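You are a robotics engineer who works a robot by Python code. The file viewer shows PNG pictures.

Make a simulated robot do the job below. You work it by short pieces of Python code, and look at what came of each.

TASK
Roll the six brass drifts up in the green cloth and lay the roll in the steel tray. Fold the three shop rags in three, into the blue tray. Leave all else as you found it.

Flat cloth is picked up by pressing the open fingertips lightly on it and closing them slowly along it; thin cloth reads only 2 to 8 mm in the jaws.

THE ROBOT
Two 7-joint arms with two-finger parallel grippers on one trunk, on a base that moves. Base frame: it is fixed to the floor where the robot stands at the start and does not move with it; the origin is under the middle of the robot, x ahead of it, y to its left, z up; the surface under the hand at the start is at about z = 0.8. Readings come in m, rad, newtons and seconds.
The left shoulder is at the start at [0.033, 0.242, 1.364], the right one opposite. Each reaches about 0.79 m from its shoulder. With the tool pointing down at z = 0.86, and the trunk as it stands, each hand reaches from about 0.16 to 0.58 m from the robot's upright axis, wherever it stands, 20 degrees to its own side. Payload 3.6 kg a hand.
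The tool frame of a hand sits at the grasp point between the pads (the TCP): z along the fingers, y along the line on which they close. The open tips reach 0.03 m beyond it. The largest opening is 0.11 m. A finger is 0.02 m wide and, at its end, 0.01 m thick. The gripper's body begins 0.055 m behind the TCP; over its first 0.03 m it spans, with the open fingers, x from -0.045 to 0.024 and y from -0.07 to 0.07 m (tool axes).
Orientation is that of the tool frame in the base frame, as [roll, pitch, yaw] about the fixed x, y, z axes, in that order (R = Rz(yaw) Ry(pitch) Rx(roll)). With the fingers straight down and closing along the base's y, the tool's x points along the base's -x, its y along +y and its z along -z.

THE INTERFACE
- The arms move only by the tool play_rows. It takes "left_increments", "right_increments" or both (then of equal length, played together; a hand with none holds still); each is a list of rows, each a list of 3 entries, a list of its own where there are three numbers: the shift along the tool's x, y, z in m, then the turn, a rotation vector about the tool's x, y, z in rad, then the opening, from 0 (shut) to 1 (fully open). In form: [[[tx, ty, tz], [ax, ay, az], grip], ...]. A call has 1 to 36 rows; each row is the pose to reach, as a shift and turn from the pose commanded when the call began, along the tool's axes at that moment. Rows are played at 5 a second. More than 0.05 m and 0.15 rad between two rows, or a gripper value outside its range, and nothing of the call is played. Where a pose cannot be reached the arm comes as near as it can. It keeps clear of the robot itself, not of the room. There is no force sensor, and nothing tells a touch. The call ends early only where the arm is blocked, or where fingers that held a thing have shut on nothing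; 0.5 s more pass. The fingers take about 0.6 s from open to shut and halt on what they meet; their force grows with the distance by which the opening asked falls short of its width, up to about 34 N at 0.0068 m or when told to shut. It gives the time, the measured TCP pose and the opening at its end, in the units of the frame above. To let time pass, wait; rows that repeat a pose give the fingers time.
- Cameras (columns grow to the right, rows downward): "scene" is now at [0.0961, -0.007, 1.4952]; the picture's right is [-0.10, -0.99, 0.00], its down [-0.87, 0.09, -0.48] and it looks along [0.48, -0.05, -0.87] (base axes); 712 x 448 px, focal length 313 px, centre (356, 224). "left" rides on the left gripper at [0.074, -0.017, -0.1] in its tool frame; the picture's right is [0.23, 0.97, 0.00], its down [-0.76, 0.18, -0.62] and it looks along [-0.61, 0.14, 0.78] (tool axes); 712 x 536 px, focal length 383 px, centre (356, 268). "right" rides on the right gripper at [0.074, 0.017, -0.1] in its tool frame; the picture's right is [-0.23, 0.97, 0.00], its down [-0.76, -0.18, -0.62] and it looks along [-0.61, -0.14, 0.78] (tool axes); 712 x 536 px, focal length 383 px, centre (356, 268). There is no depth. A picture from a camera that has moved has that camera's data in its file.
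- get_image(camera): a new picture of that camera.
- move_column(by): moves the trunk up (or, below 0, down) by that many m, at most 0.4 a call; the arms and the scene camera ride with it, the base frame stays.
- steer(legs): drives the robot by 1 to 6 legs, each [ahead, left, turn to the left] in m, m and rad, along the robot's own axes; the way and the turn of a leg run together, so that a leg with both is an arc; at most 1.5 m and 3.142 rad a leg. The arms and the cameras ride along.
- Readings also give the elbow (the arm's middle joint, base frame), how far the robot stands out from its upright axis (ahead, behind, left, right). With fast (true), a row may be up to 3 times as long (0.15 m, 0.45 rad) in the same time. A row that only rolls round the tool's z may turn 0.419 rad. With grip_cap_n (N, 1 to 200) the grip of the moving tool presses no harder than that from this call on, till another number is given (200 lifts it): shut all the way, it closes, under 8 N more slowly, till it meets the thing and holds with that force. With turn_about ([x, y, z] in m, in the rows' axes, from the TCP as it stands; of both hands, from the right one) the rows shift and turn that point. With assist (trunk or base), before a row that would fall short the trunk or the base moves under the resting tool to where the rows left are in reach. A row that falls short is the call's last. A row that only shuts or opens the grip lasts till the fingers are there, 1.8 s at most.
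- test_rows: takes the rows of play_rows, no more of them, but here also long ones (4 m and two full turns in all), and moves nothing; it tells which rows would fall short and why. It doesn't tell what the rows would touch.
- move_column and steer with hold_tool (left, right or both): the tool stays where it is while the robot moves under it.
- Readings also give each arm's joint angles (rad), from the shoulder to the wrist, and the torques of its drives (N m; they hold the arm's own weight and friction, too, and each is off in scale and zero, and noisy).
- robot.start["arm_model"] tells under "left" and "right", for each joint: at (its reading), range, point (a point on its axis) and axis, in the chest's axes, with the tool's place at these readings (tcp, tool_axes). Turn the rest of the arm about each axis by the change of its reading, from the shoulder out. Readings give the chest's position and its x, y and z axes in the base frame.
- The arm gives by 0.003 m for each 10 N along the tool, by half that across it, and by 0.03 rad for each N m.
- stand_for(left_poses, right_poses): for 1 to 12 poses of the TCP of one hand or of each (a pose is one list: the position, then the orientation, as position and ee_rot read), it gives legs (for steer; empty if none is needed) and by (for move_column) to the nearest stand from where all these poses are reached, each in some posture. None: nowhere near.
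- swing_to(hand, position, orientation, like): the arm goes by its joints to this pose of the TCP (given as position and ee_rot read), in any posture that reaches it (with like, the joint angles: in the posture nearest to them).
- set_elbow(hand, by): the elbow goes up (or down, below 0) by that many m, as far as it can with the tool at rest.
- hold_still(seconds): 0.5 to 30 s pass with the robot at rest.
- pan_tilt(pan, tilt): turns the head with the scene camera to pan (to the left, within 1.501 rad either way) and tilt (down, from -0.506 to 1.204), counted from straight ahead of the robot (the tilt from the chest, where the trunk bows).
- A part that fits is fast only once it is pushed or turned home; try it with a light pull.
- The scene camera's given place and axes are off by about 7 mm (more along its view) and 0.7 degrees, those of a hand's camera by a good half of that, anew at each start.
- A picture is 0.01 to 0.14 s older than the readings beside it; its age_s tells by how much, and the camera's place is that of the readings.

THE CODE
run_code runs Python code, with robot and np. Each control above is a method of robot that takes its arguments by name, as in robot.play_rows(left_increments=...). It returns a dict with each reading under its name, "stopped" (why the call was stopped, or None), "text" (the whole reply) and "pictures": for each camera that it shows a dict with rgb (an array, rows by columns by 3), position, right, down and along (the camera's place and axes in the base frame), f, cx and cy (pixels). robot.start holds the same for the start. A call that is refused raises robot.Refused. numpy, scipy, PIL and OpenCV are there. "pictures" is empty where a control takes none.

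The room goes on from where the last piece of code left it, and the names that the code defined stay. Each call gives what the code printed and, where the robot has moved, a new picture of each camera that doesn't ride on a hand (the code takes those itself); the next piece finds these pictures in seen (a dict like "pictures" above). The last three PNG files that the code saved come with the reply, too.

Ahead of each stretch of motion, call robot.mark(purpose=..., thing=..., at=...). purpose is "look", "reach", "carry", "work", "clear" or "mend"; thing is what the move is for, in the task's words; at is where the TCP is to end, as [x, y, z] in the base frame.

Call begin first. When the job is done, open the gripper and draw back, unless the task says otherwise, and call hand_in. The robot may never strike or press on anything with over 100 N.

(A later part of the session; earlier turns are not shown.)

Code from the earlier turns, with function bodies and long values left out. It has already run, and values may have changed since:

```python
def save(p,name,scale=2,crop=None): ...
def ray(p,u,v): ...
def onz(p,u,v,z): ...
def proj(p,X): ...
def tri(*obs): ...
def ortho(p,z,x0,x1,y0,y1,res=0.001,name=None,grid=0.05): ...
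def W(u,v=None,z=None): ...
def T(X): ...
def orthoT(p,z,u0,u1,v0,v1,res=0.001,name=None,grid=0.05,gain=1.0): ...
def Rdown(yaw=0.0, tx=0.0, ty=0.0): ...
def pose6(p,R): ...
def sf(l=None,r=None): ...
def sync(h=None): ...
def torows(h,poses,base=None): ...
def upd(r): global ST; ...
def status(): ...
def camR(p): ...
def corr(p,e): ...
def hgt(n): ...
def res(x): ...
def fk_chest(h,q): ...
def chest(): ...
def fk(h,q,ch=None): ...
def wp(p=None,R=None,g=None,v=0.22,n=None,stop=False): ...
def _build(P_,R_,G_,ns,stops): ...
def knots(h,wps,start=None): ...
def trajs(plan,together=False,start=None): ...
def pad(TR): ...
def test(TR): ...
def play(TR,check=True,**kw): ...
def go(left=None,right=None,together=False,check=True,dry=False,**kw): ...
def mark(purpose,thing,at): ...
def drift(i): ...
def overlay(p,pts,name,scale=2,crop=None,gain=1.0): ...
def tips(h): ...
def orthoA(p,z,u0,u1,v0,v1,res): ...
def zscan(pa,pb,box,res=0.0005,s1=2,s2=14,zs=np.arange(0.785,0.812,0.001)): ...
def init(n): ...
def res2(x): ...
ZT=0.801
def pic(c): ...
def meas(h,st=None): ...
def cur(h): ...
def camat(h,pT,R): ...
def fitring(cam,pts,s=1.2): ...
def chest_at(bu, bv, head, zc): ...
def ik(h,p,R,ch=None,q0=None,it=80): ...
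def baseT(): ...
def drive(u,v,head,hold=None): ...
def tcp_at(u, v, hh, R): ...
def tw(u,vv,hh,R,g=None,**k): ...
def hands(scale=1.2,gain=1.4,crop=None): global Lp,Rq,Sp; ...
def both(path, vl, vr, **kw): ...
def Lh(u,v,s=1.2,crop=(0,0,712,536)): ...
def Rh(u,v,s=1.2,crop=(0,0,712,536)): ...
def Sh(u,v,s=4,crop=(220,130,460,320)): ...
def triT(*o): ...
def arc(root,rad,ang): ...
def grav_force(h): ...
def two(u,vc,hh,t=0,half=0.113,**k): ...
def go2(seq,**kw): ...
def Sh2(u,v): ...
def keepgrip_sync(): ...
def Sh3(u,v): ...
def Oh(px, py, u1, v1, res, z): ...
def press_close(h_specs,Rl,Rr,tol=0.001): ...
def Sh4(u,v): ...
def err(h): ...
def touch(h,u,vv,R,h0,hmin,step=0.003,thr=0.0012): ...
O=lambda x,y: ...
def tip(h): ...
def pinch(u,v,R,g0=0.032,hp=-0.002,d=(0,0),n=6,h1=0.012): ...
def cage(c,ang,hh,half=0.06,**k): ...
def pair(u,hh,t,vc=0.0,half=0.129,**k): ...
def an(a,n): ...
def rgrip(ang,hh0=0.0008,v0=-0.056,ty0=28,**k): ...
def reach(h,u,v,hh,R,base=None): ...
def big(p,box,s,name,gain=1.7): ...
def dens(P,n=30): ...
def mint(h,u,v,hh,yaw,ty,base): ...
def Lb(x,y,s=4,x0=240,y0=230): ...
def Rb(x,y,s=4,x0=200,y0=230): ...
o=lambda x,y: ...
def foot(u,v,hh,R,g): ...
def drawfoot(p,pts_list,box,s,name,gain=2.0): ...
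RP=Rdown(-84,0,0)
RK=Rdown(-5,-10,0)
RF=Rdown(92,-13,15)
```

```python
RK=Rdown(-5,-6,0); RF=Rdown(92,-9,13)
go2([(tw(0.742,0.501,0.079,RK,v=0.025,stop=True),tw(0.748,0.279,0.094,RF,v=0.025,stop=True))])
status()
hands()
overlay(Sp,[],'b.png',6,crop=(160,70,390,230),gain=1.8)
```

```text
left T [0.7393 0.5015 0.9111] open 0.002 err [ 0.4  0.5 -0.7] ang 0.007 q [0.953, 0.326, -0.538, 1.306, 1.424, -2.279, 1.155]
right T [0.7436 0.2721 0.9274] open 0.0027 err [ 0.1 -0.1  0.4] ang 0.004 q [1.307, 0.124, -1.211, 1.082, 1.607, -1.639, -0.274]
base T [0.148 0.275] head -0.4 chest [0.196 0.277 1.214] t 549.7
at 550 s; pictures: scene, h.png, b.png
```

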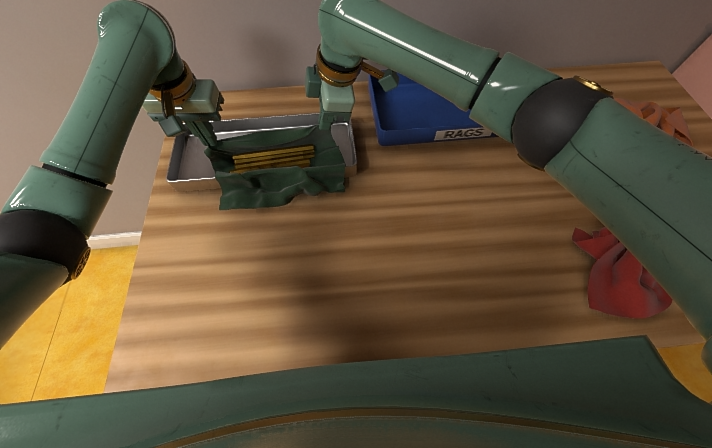

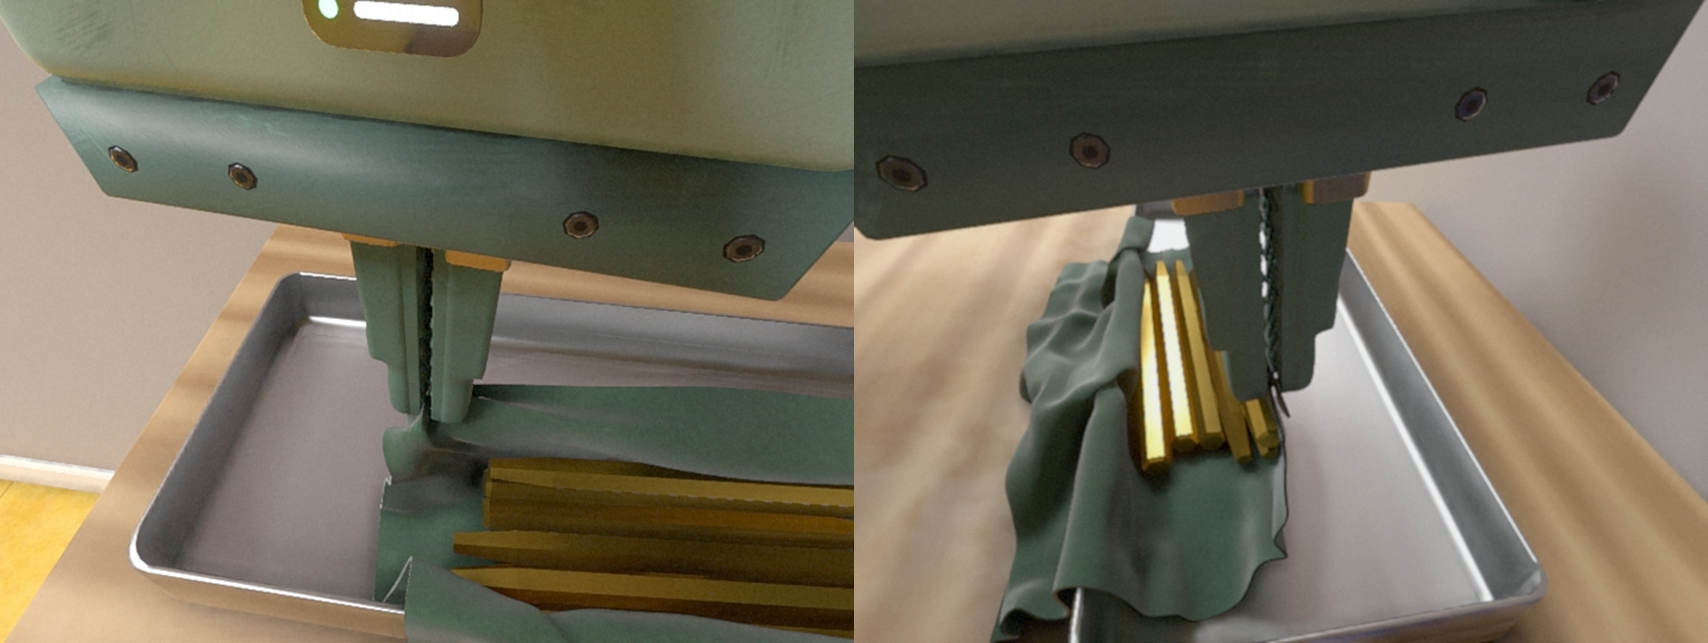

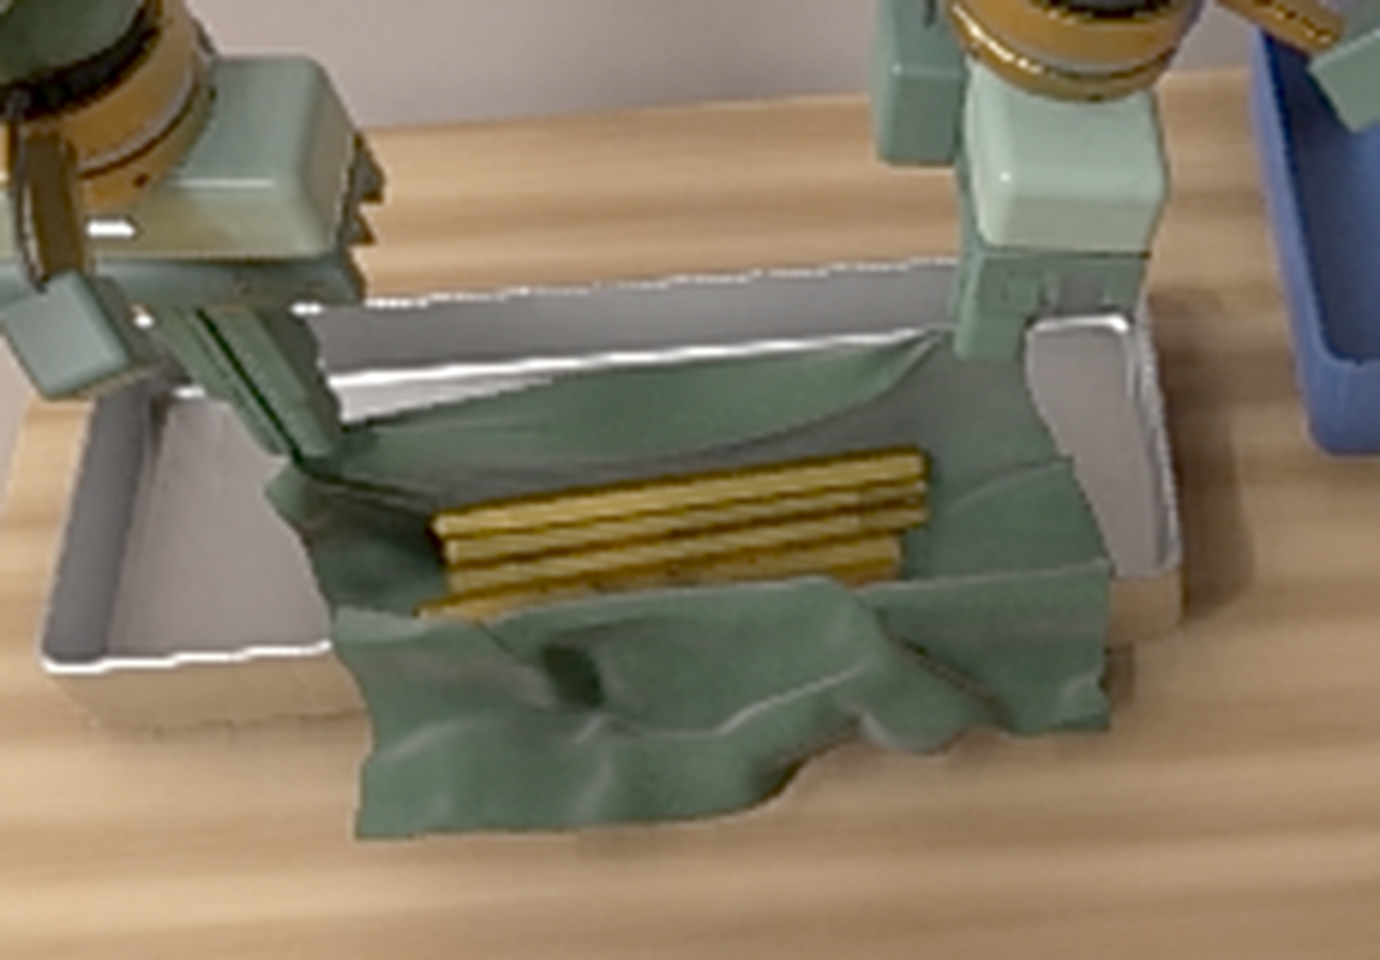

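```python
RK=Rdown(-5,-3,0); RF=Rdown(92,-5,12)
go2([(tw(0.716,0.500,0.085,RK,v=0.022,stop=True),tw(0.719,0.279,0.103,RF,v=0.022,stop=True))])
status()
hands()
overlay(Sp,[],'b.png',6,crop=(160,70,390,230),gain=1.8)
```

```text
left T [0.7151 0.4994 0.9166] open 0.002 err [ 0.7 -0.6 -0.8] ang 0.003 q [0.935, 0.358, -0.555, 1.389, 1.595, -2.438, 1.319]
right T [0.7164 0.2723 0.9364] open 0.0027 err [-0.1 -0.4  0.1] ang 0.004 q [1.314, 0.157, -1.227, 1.187, 1.707, -1.744, -0.147]
base T [0.148 0.275] head -0.4 chest [0.196 0.277 1.214] t 551.6
at 552 s; pictures: scene, h.png, b.png
```

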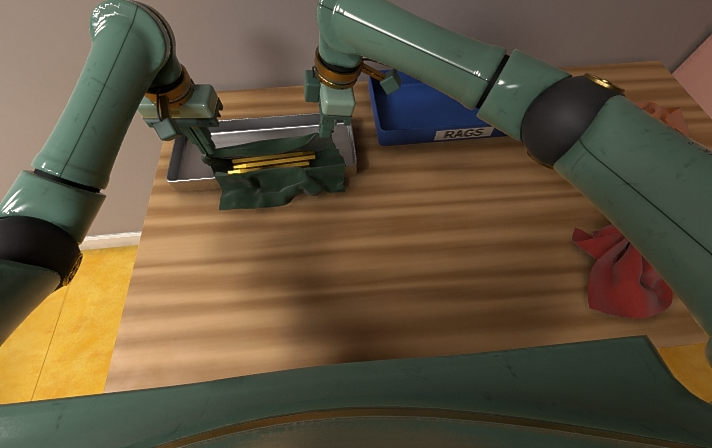

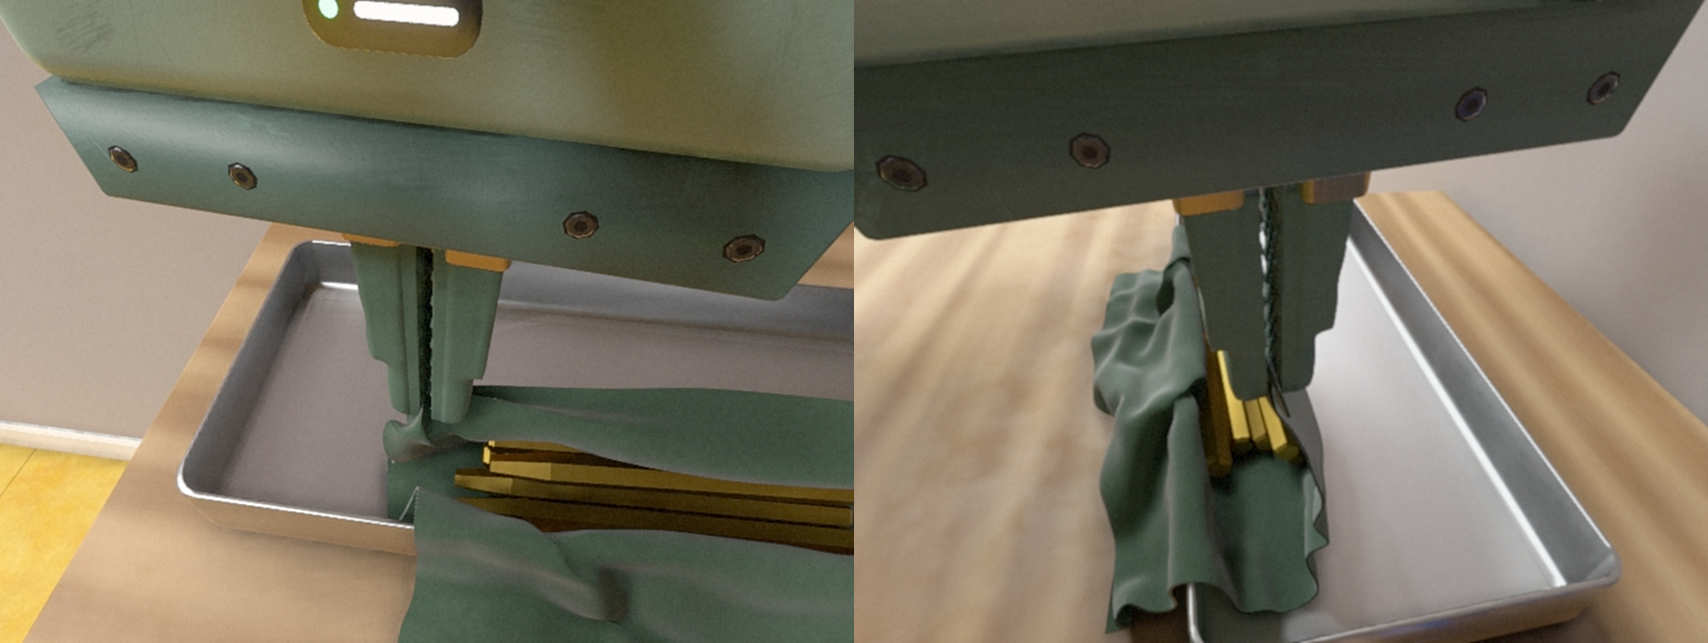

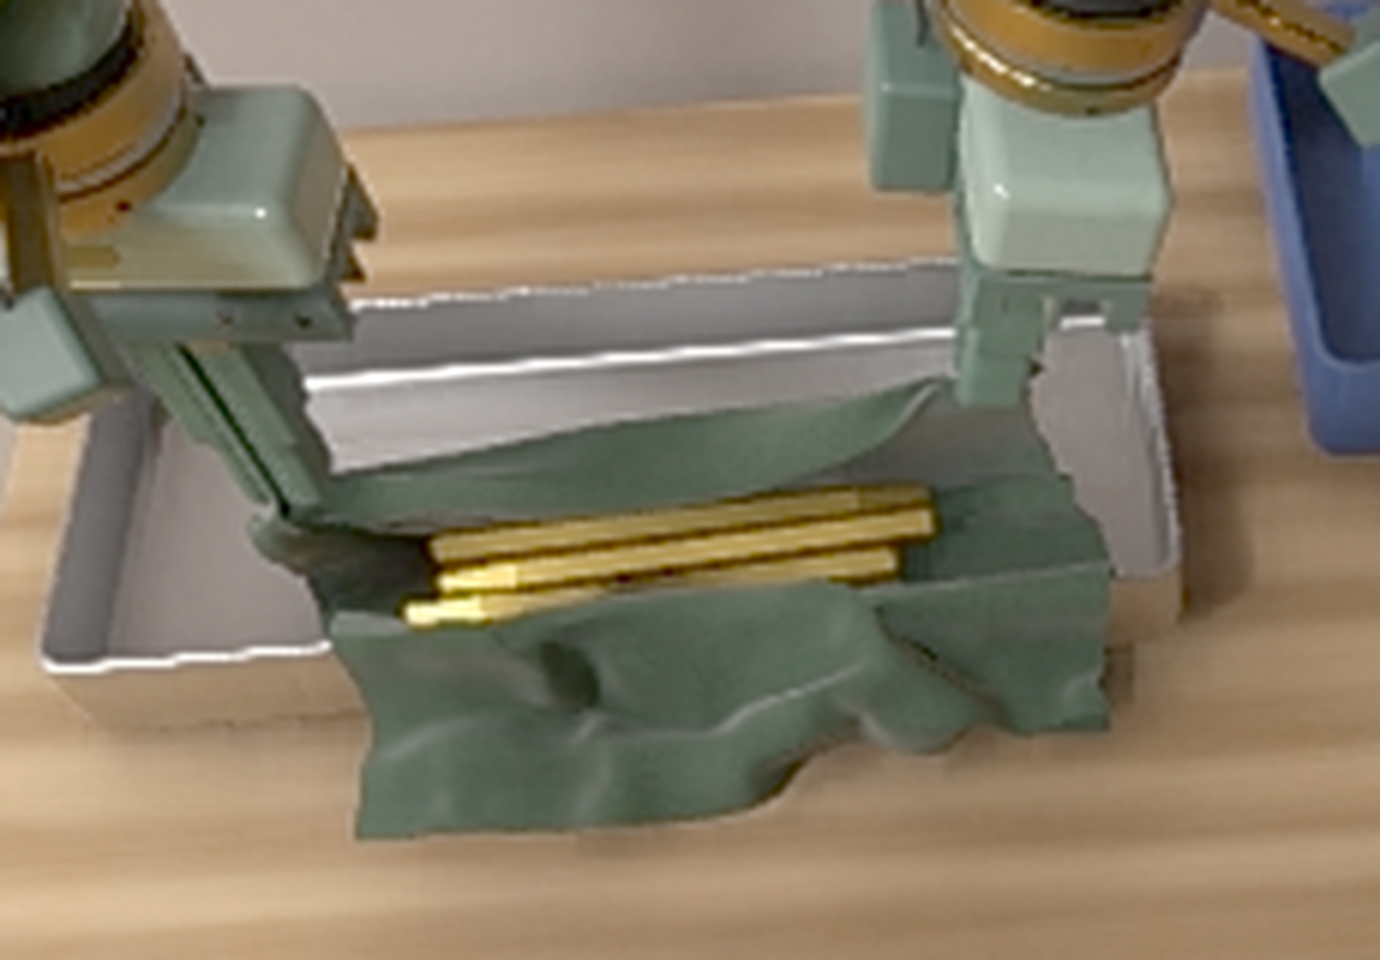

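```python
big(Rq,(230,270,430,530),5,'a.png',gain=2.2)
big(Lp,(300,310,560,480),5,'c.png',gain=2.2)
```

```text
at 552 s; pictures: a.png, c.png
```

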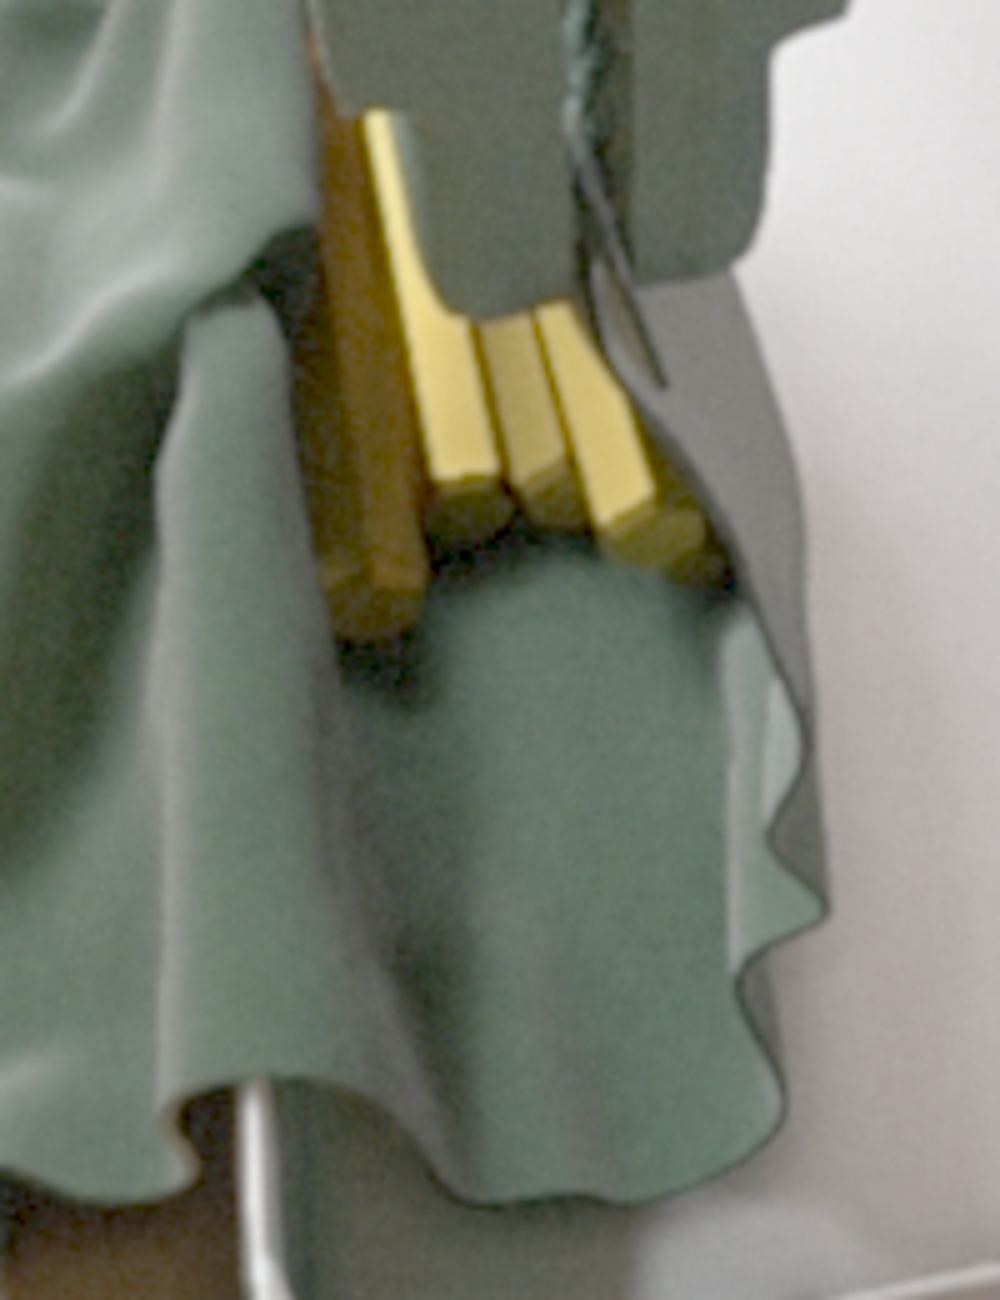

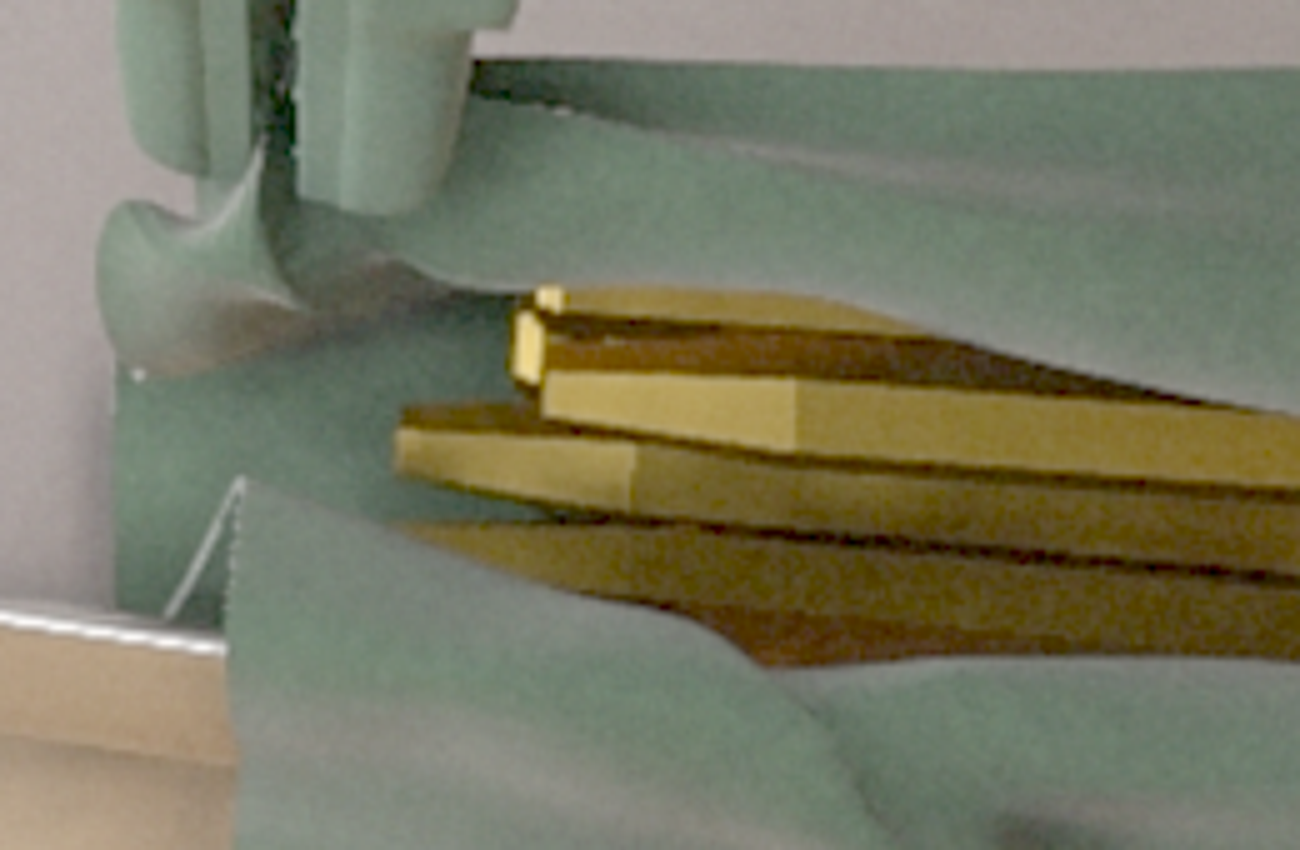

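```python
RK=Rdown(-5,0,0); RF=Rdown(92,-2,12)
go2([(tw(0.693,0.499,0.081,RK,v=0.02,stop=True),tw(0.692,0.279,0.099,RF,v=0.02,stop=True))])
status()
hands()
big(Rq,(230,270,430,530),5,'a.png',gain=2.2)
overlay(Sp,[],'b.png',6,crop=(160,70,390,230),gain=1.8)
```

```text
left T [0.6944 0.4986 0.9126] open 0.002 err [ 1.4 -0.4 -0.4] ang 0.004 q [0.916, 0.4, -0.593, 1.452, 1.723, -2.506, 1.428]
right T [0.6909 0.2734 0.9331] open 0.0027 err [-0.   0.6  0.7] ang 0.003 q [1.299, 0.19, -1.244, 1.276, 1.768, -1.785, -0.061]
base T [0.148 0.275] head -0.4 chest [0.196 0.277 1.214] t 553.3
at 553 s; pictures: scene, h.png, a.png, b.png
```

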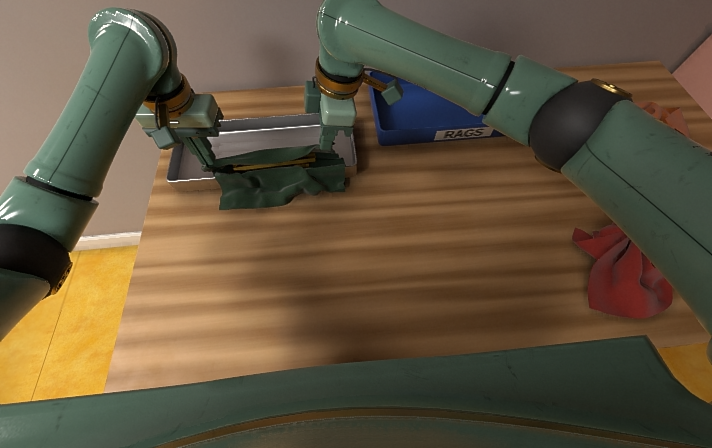

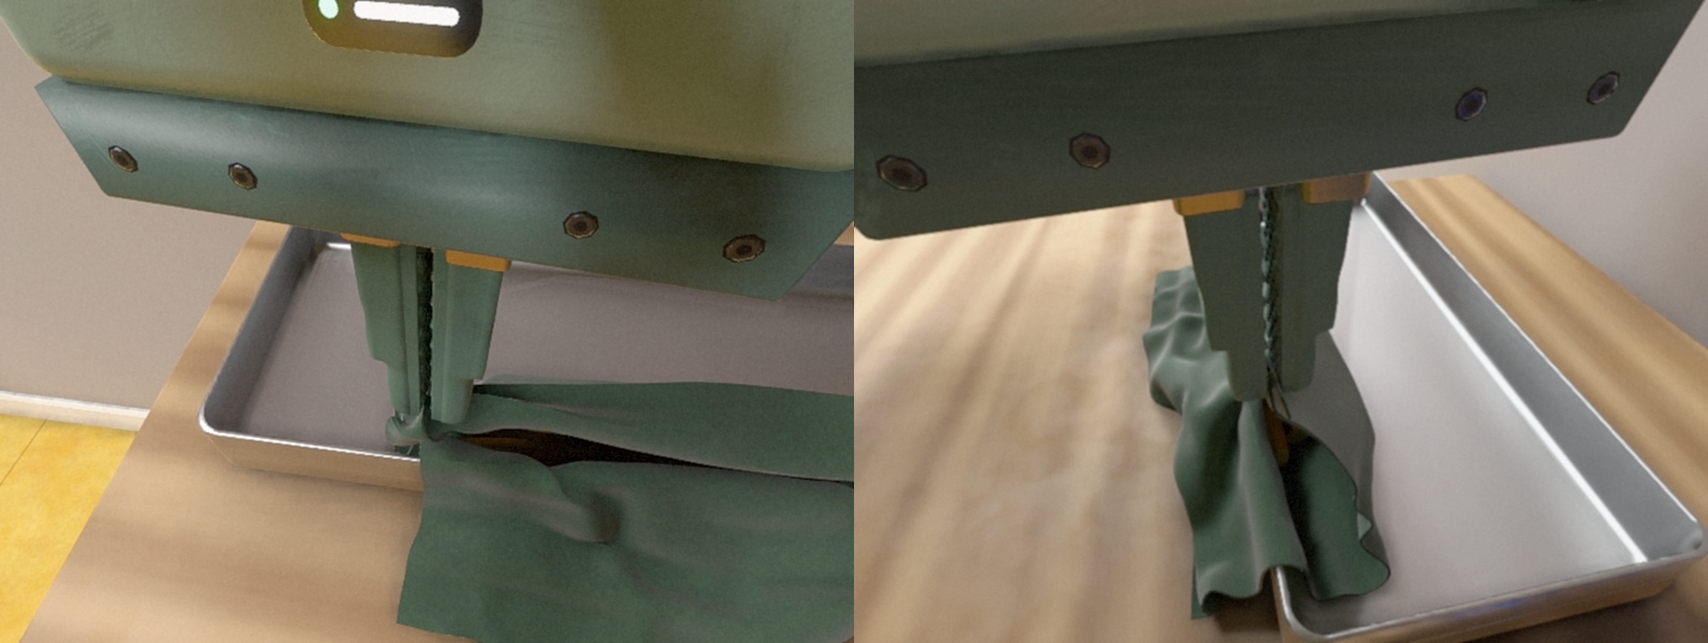

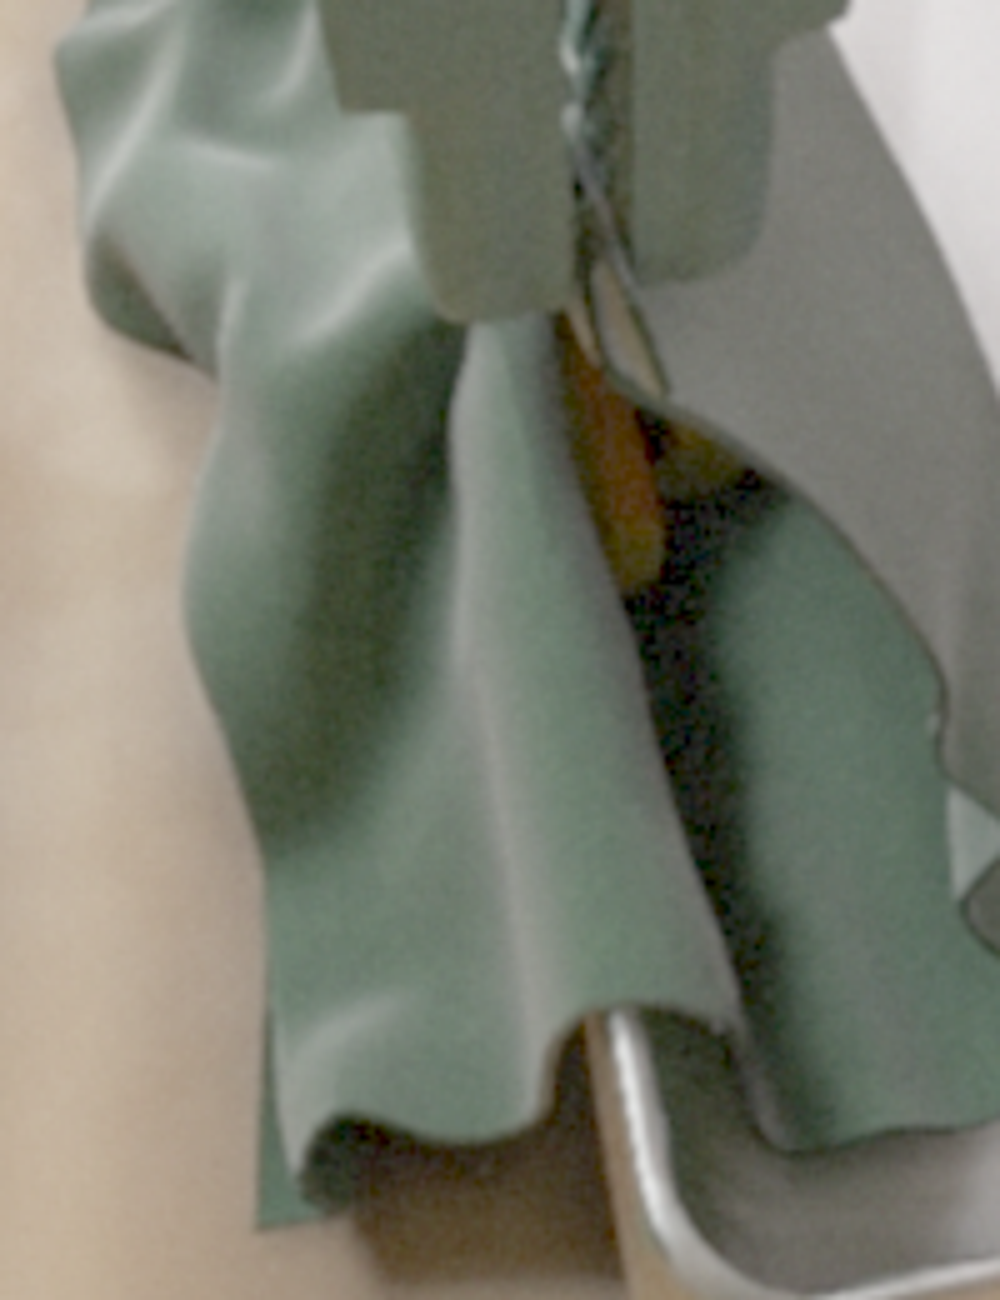

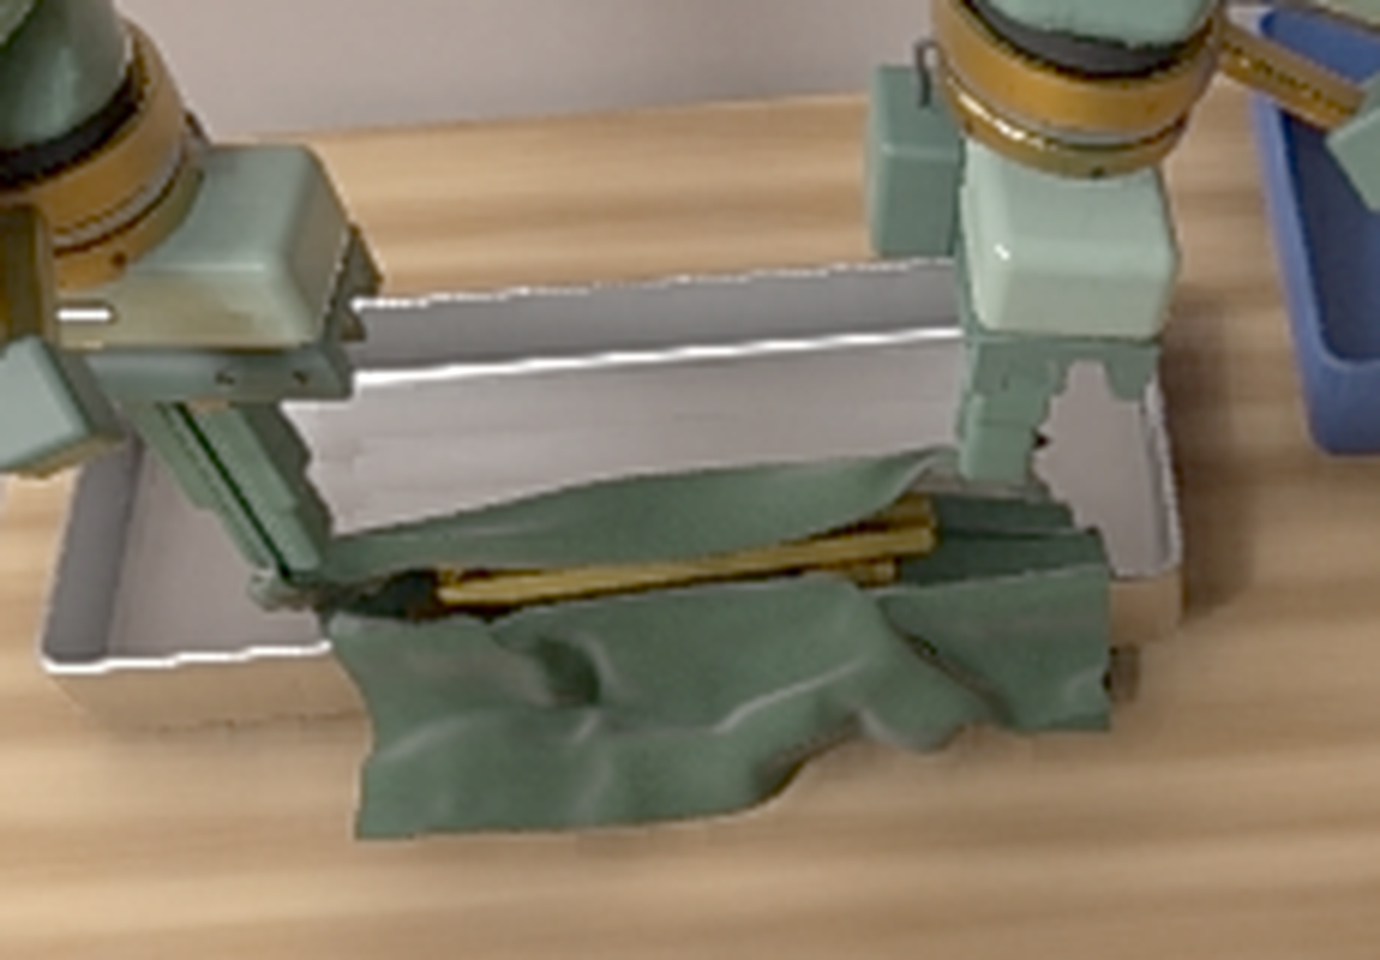

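```python
go2([(tw(0.725,0.500,0.080,Rdown(-5,-4,0),v=0.05),tw(0.728,0.279,0.097,Rdown(92,-6,12),v=0.05)),(tw(0.785,0.503,0.063,Rdown(-5,-11,0),v=0.05,stop=True),tw(0.795,0.281,0.078,Rdown(92,-16,15),v=0.05,stop=True))])
status()
hands()
big(Rq,(130,200,400,480),5,'a.png',gain=2.0)
overlay(Sp,[],'b.png',6,crop=(160,70,390,230),gain=1.8)
```

```text
left T [0.7796 0.503  0.8962] open 0.002 err [ 0.4 -0.  -0.1] ang 0.002 q [1.019, 0.288, -0.576, 1.112, 1.22, -1.99, 0.923]
right T [0.7875 0.2742 0.9113] open 0.0027 err [0.5 0.9 1.1] ang 0.005 q [1.299, 0.049, -1.18, 0.871, 1.454, -1.421, -0.501]
base T [0.148 0.275] head -0.4 chest [0.196 0.278 1.214] t 556.1
at 556 s; pictures: scene, h.png, a.png, b.png
```

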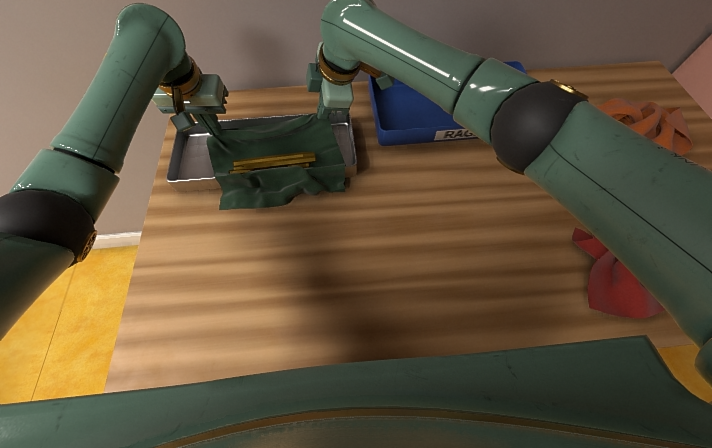

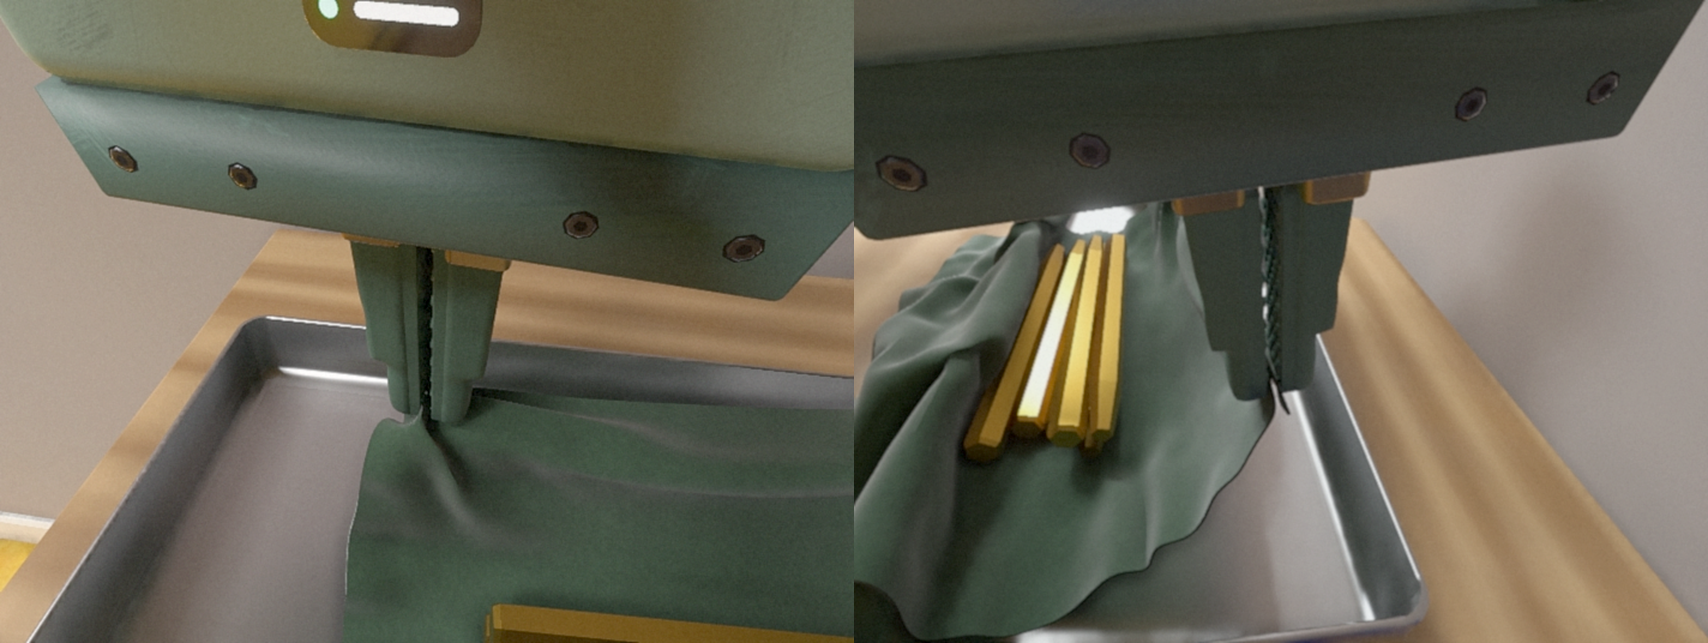

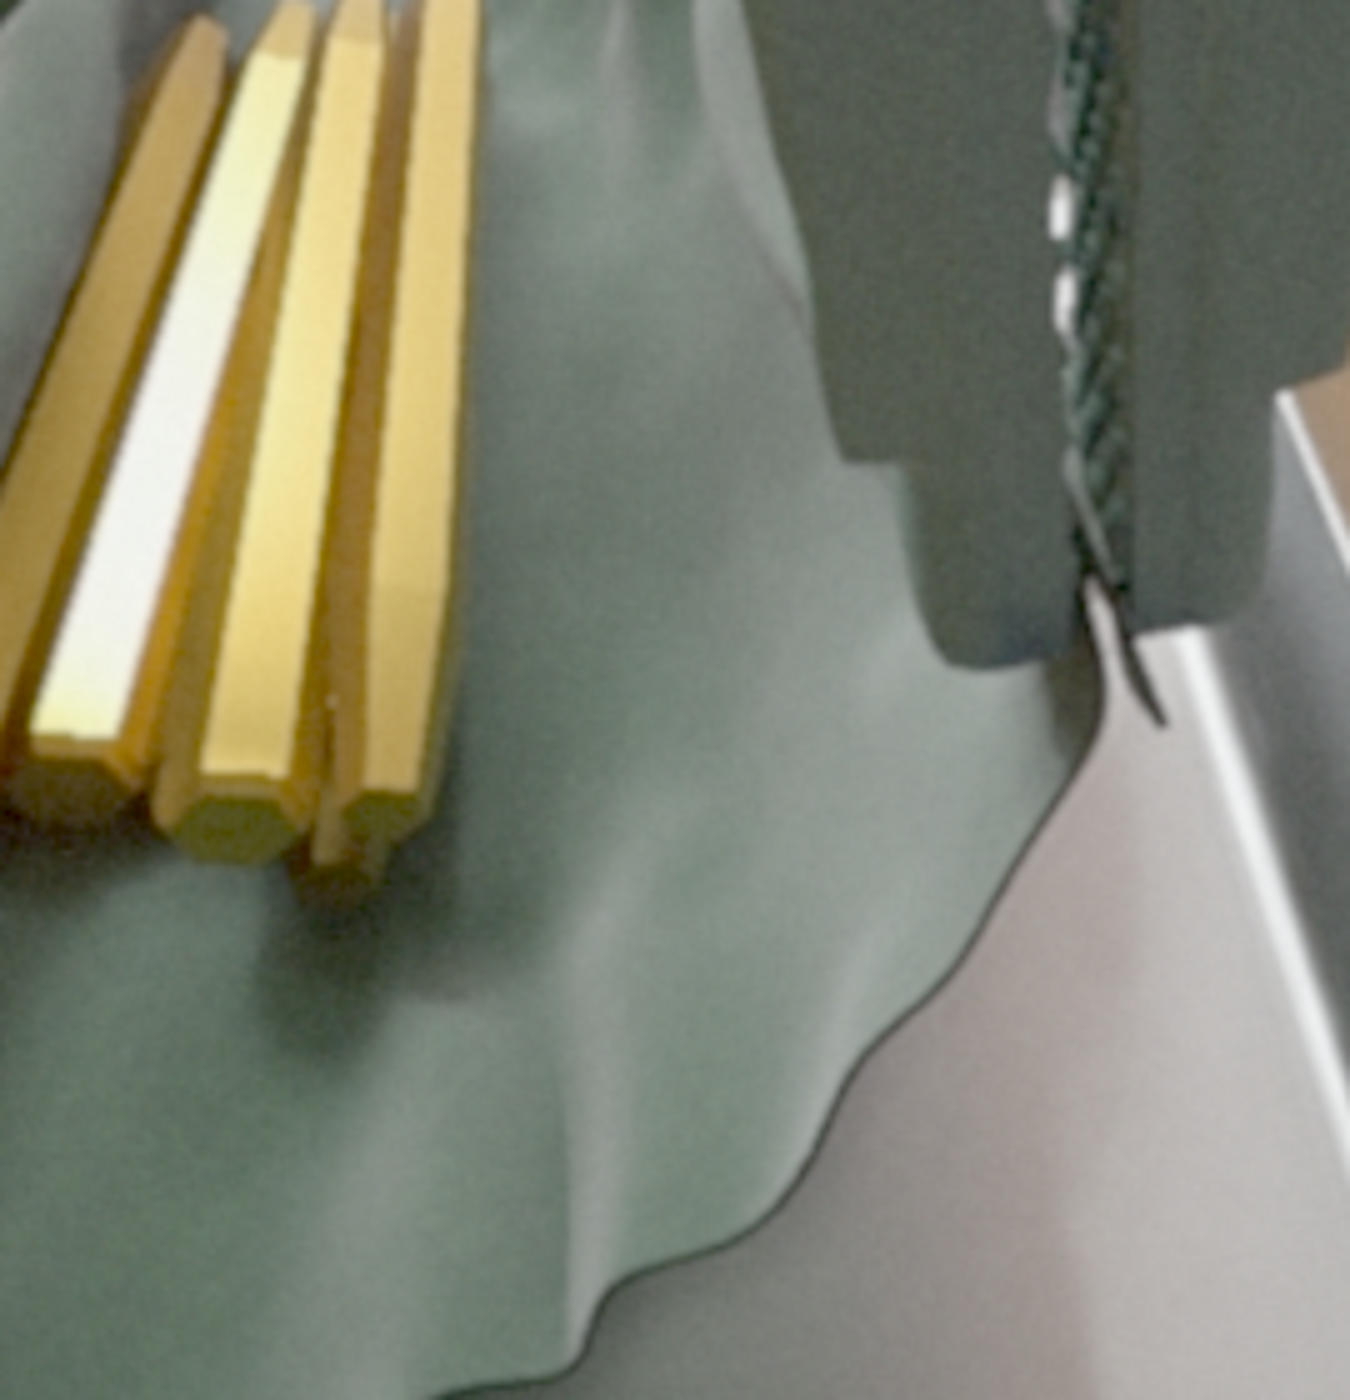

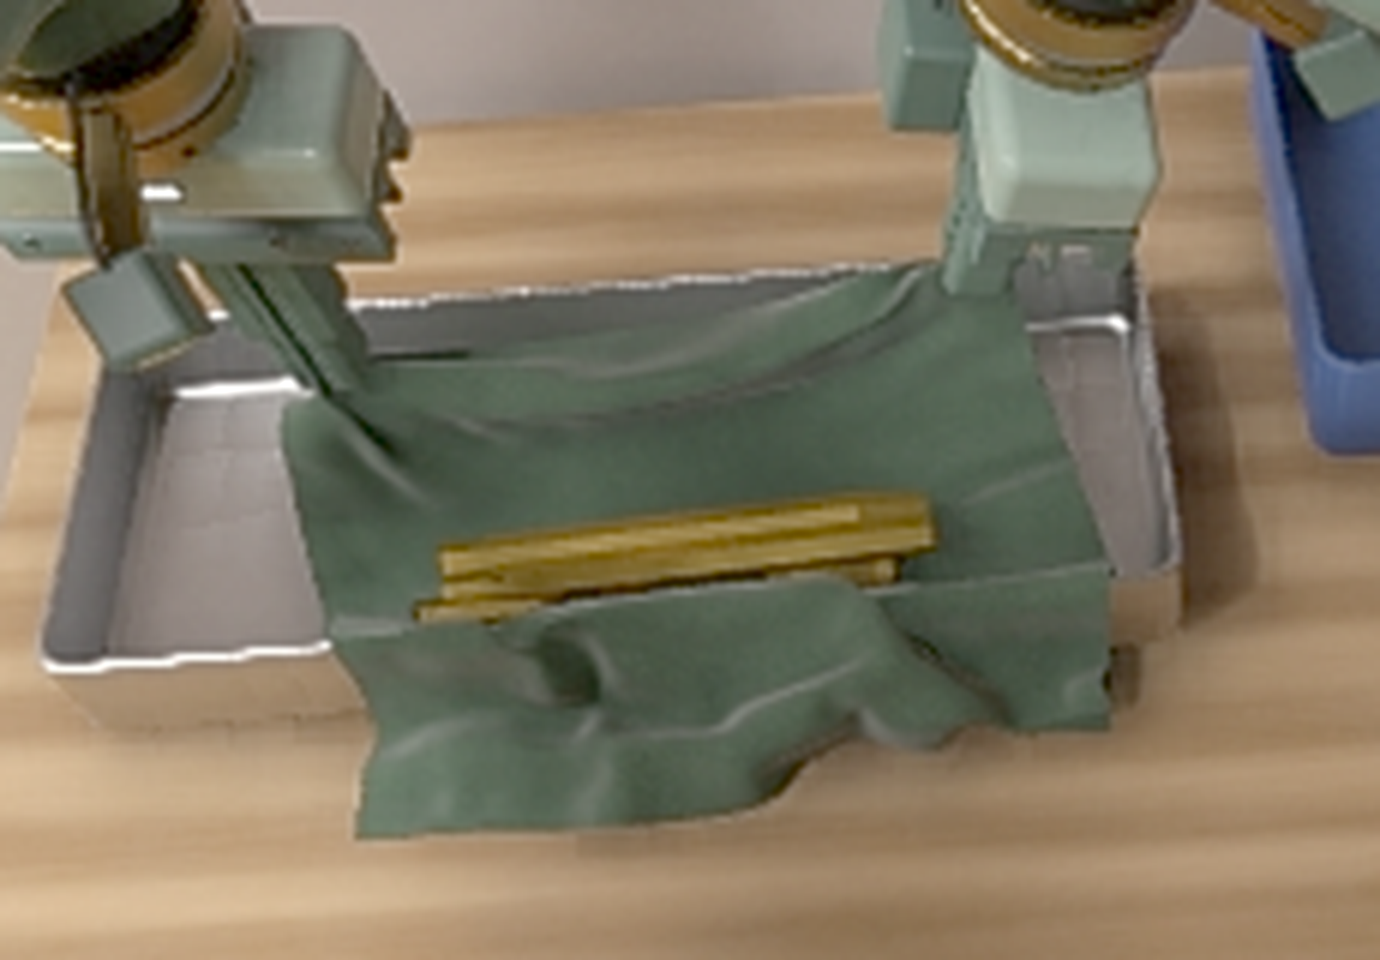

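```python
mark('work','green cloth',[0.835,0.504,0.88])
RK=Rdown(-5,-18,0); RF=Rdown(92,-27,16)
print(reach('left',0.836,0.504,0.046,RK)[1],reach('right',0.847,0.281,0.06,RF)[1])
go2([(tw(0.808,0.504,0.050,Rdown(-5,-14,0),v=0.035),tw(0.822,0.281,0.066,Rdown(92,-22,16),v=0.035)),(tw(0.836,0.504,0.046,RK,v=0.025,stop=True),tw(0.846,0.281,0.06,RF,v=0.025,stop=True))])
status()
hands()
orthoT(Sp,ZT+0.02,0.60,0.87,0.2,0.62,res=0.0003,name='b.png',grid=0.02,gain=1.8)
```

```text
6.524199608809733e-05 0.0001957225323555936
left T [0.8264 0.5038 0.879 ] open 0.002 err [-0.3 -0.2 -0.6] ang 0.006 q [1.1, 0.232, -0.627, 0.859, 1.025, -1.625, 0.7]
right T [0.8328 0.2738 0.8912] open 0.0027 err [-0.1  1.1  1.2] ang 0.007 q [1.286, -0.033, -1.18, 0.642, 1.279, -1.086, -0.756]
base T [0.148 0.275] head -0.4 chest [0.195 0.278 1.214] t 558.6
at 559 s; pictures: scene, h.png, b.png
```

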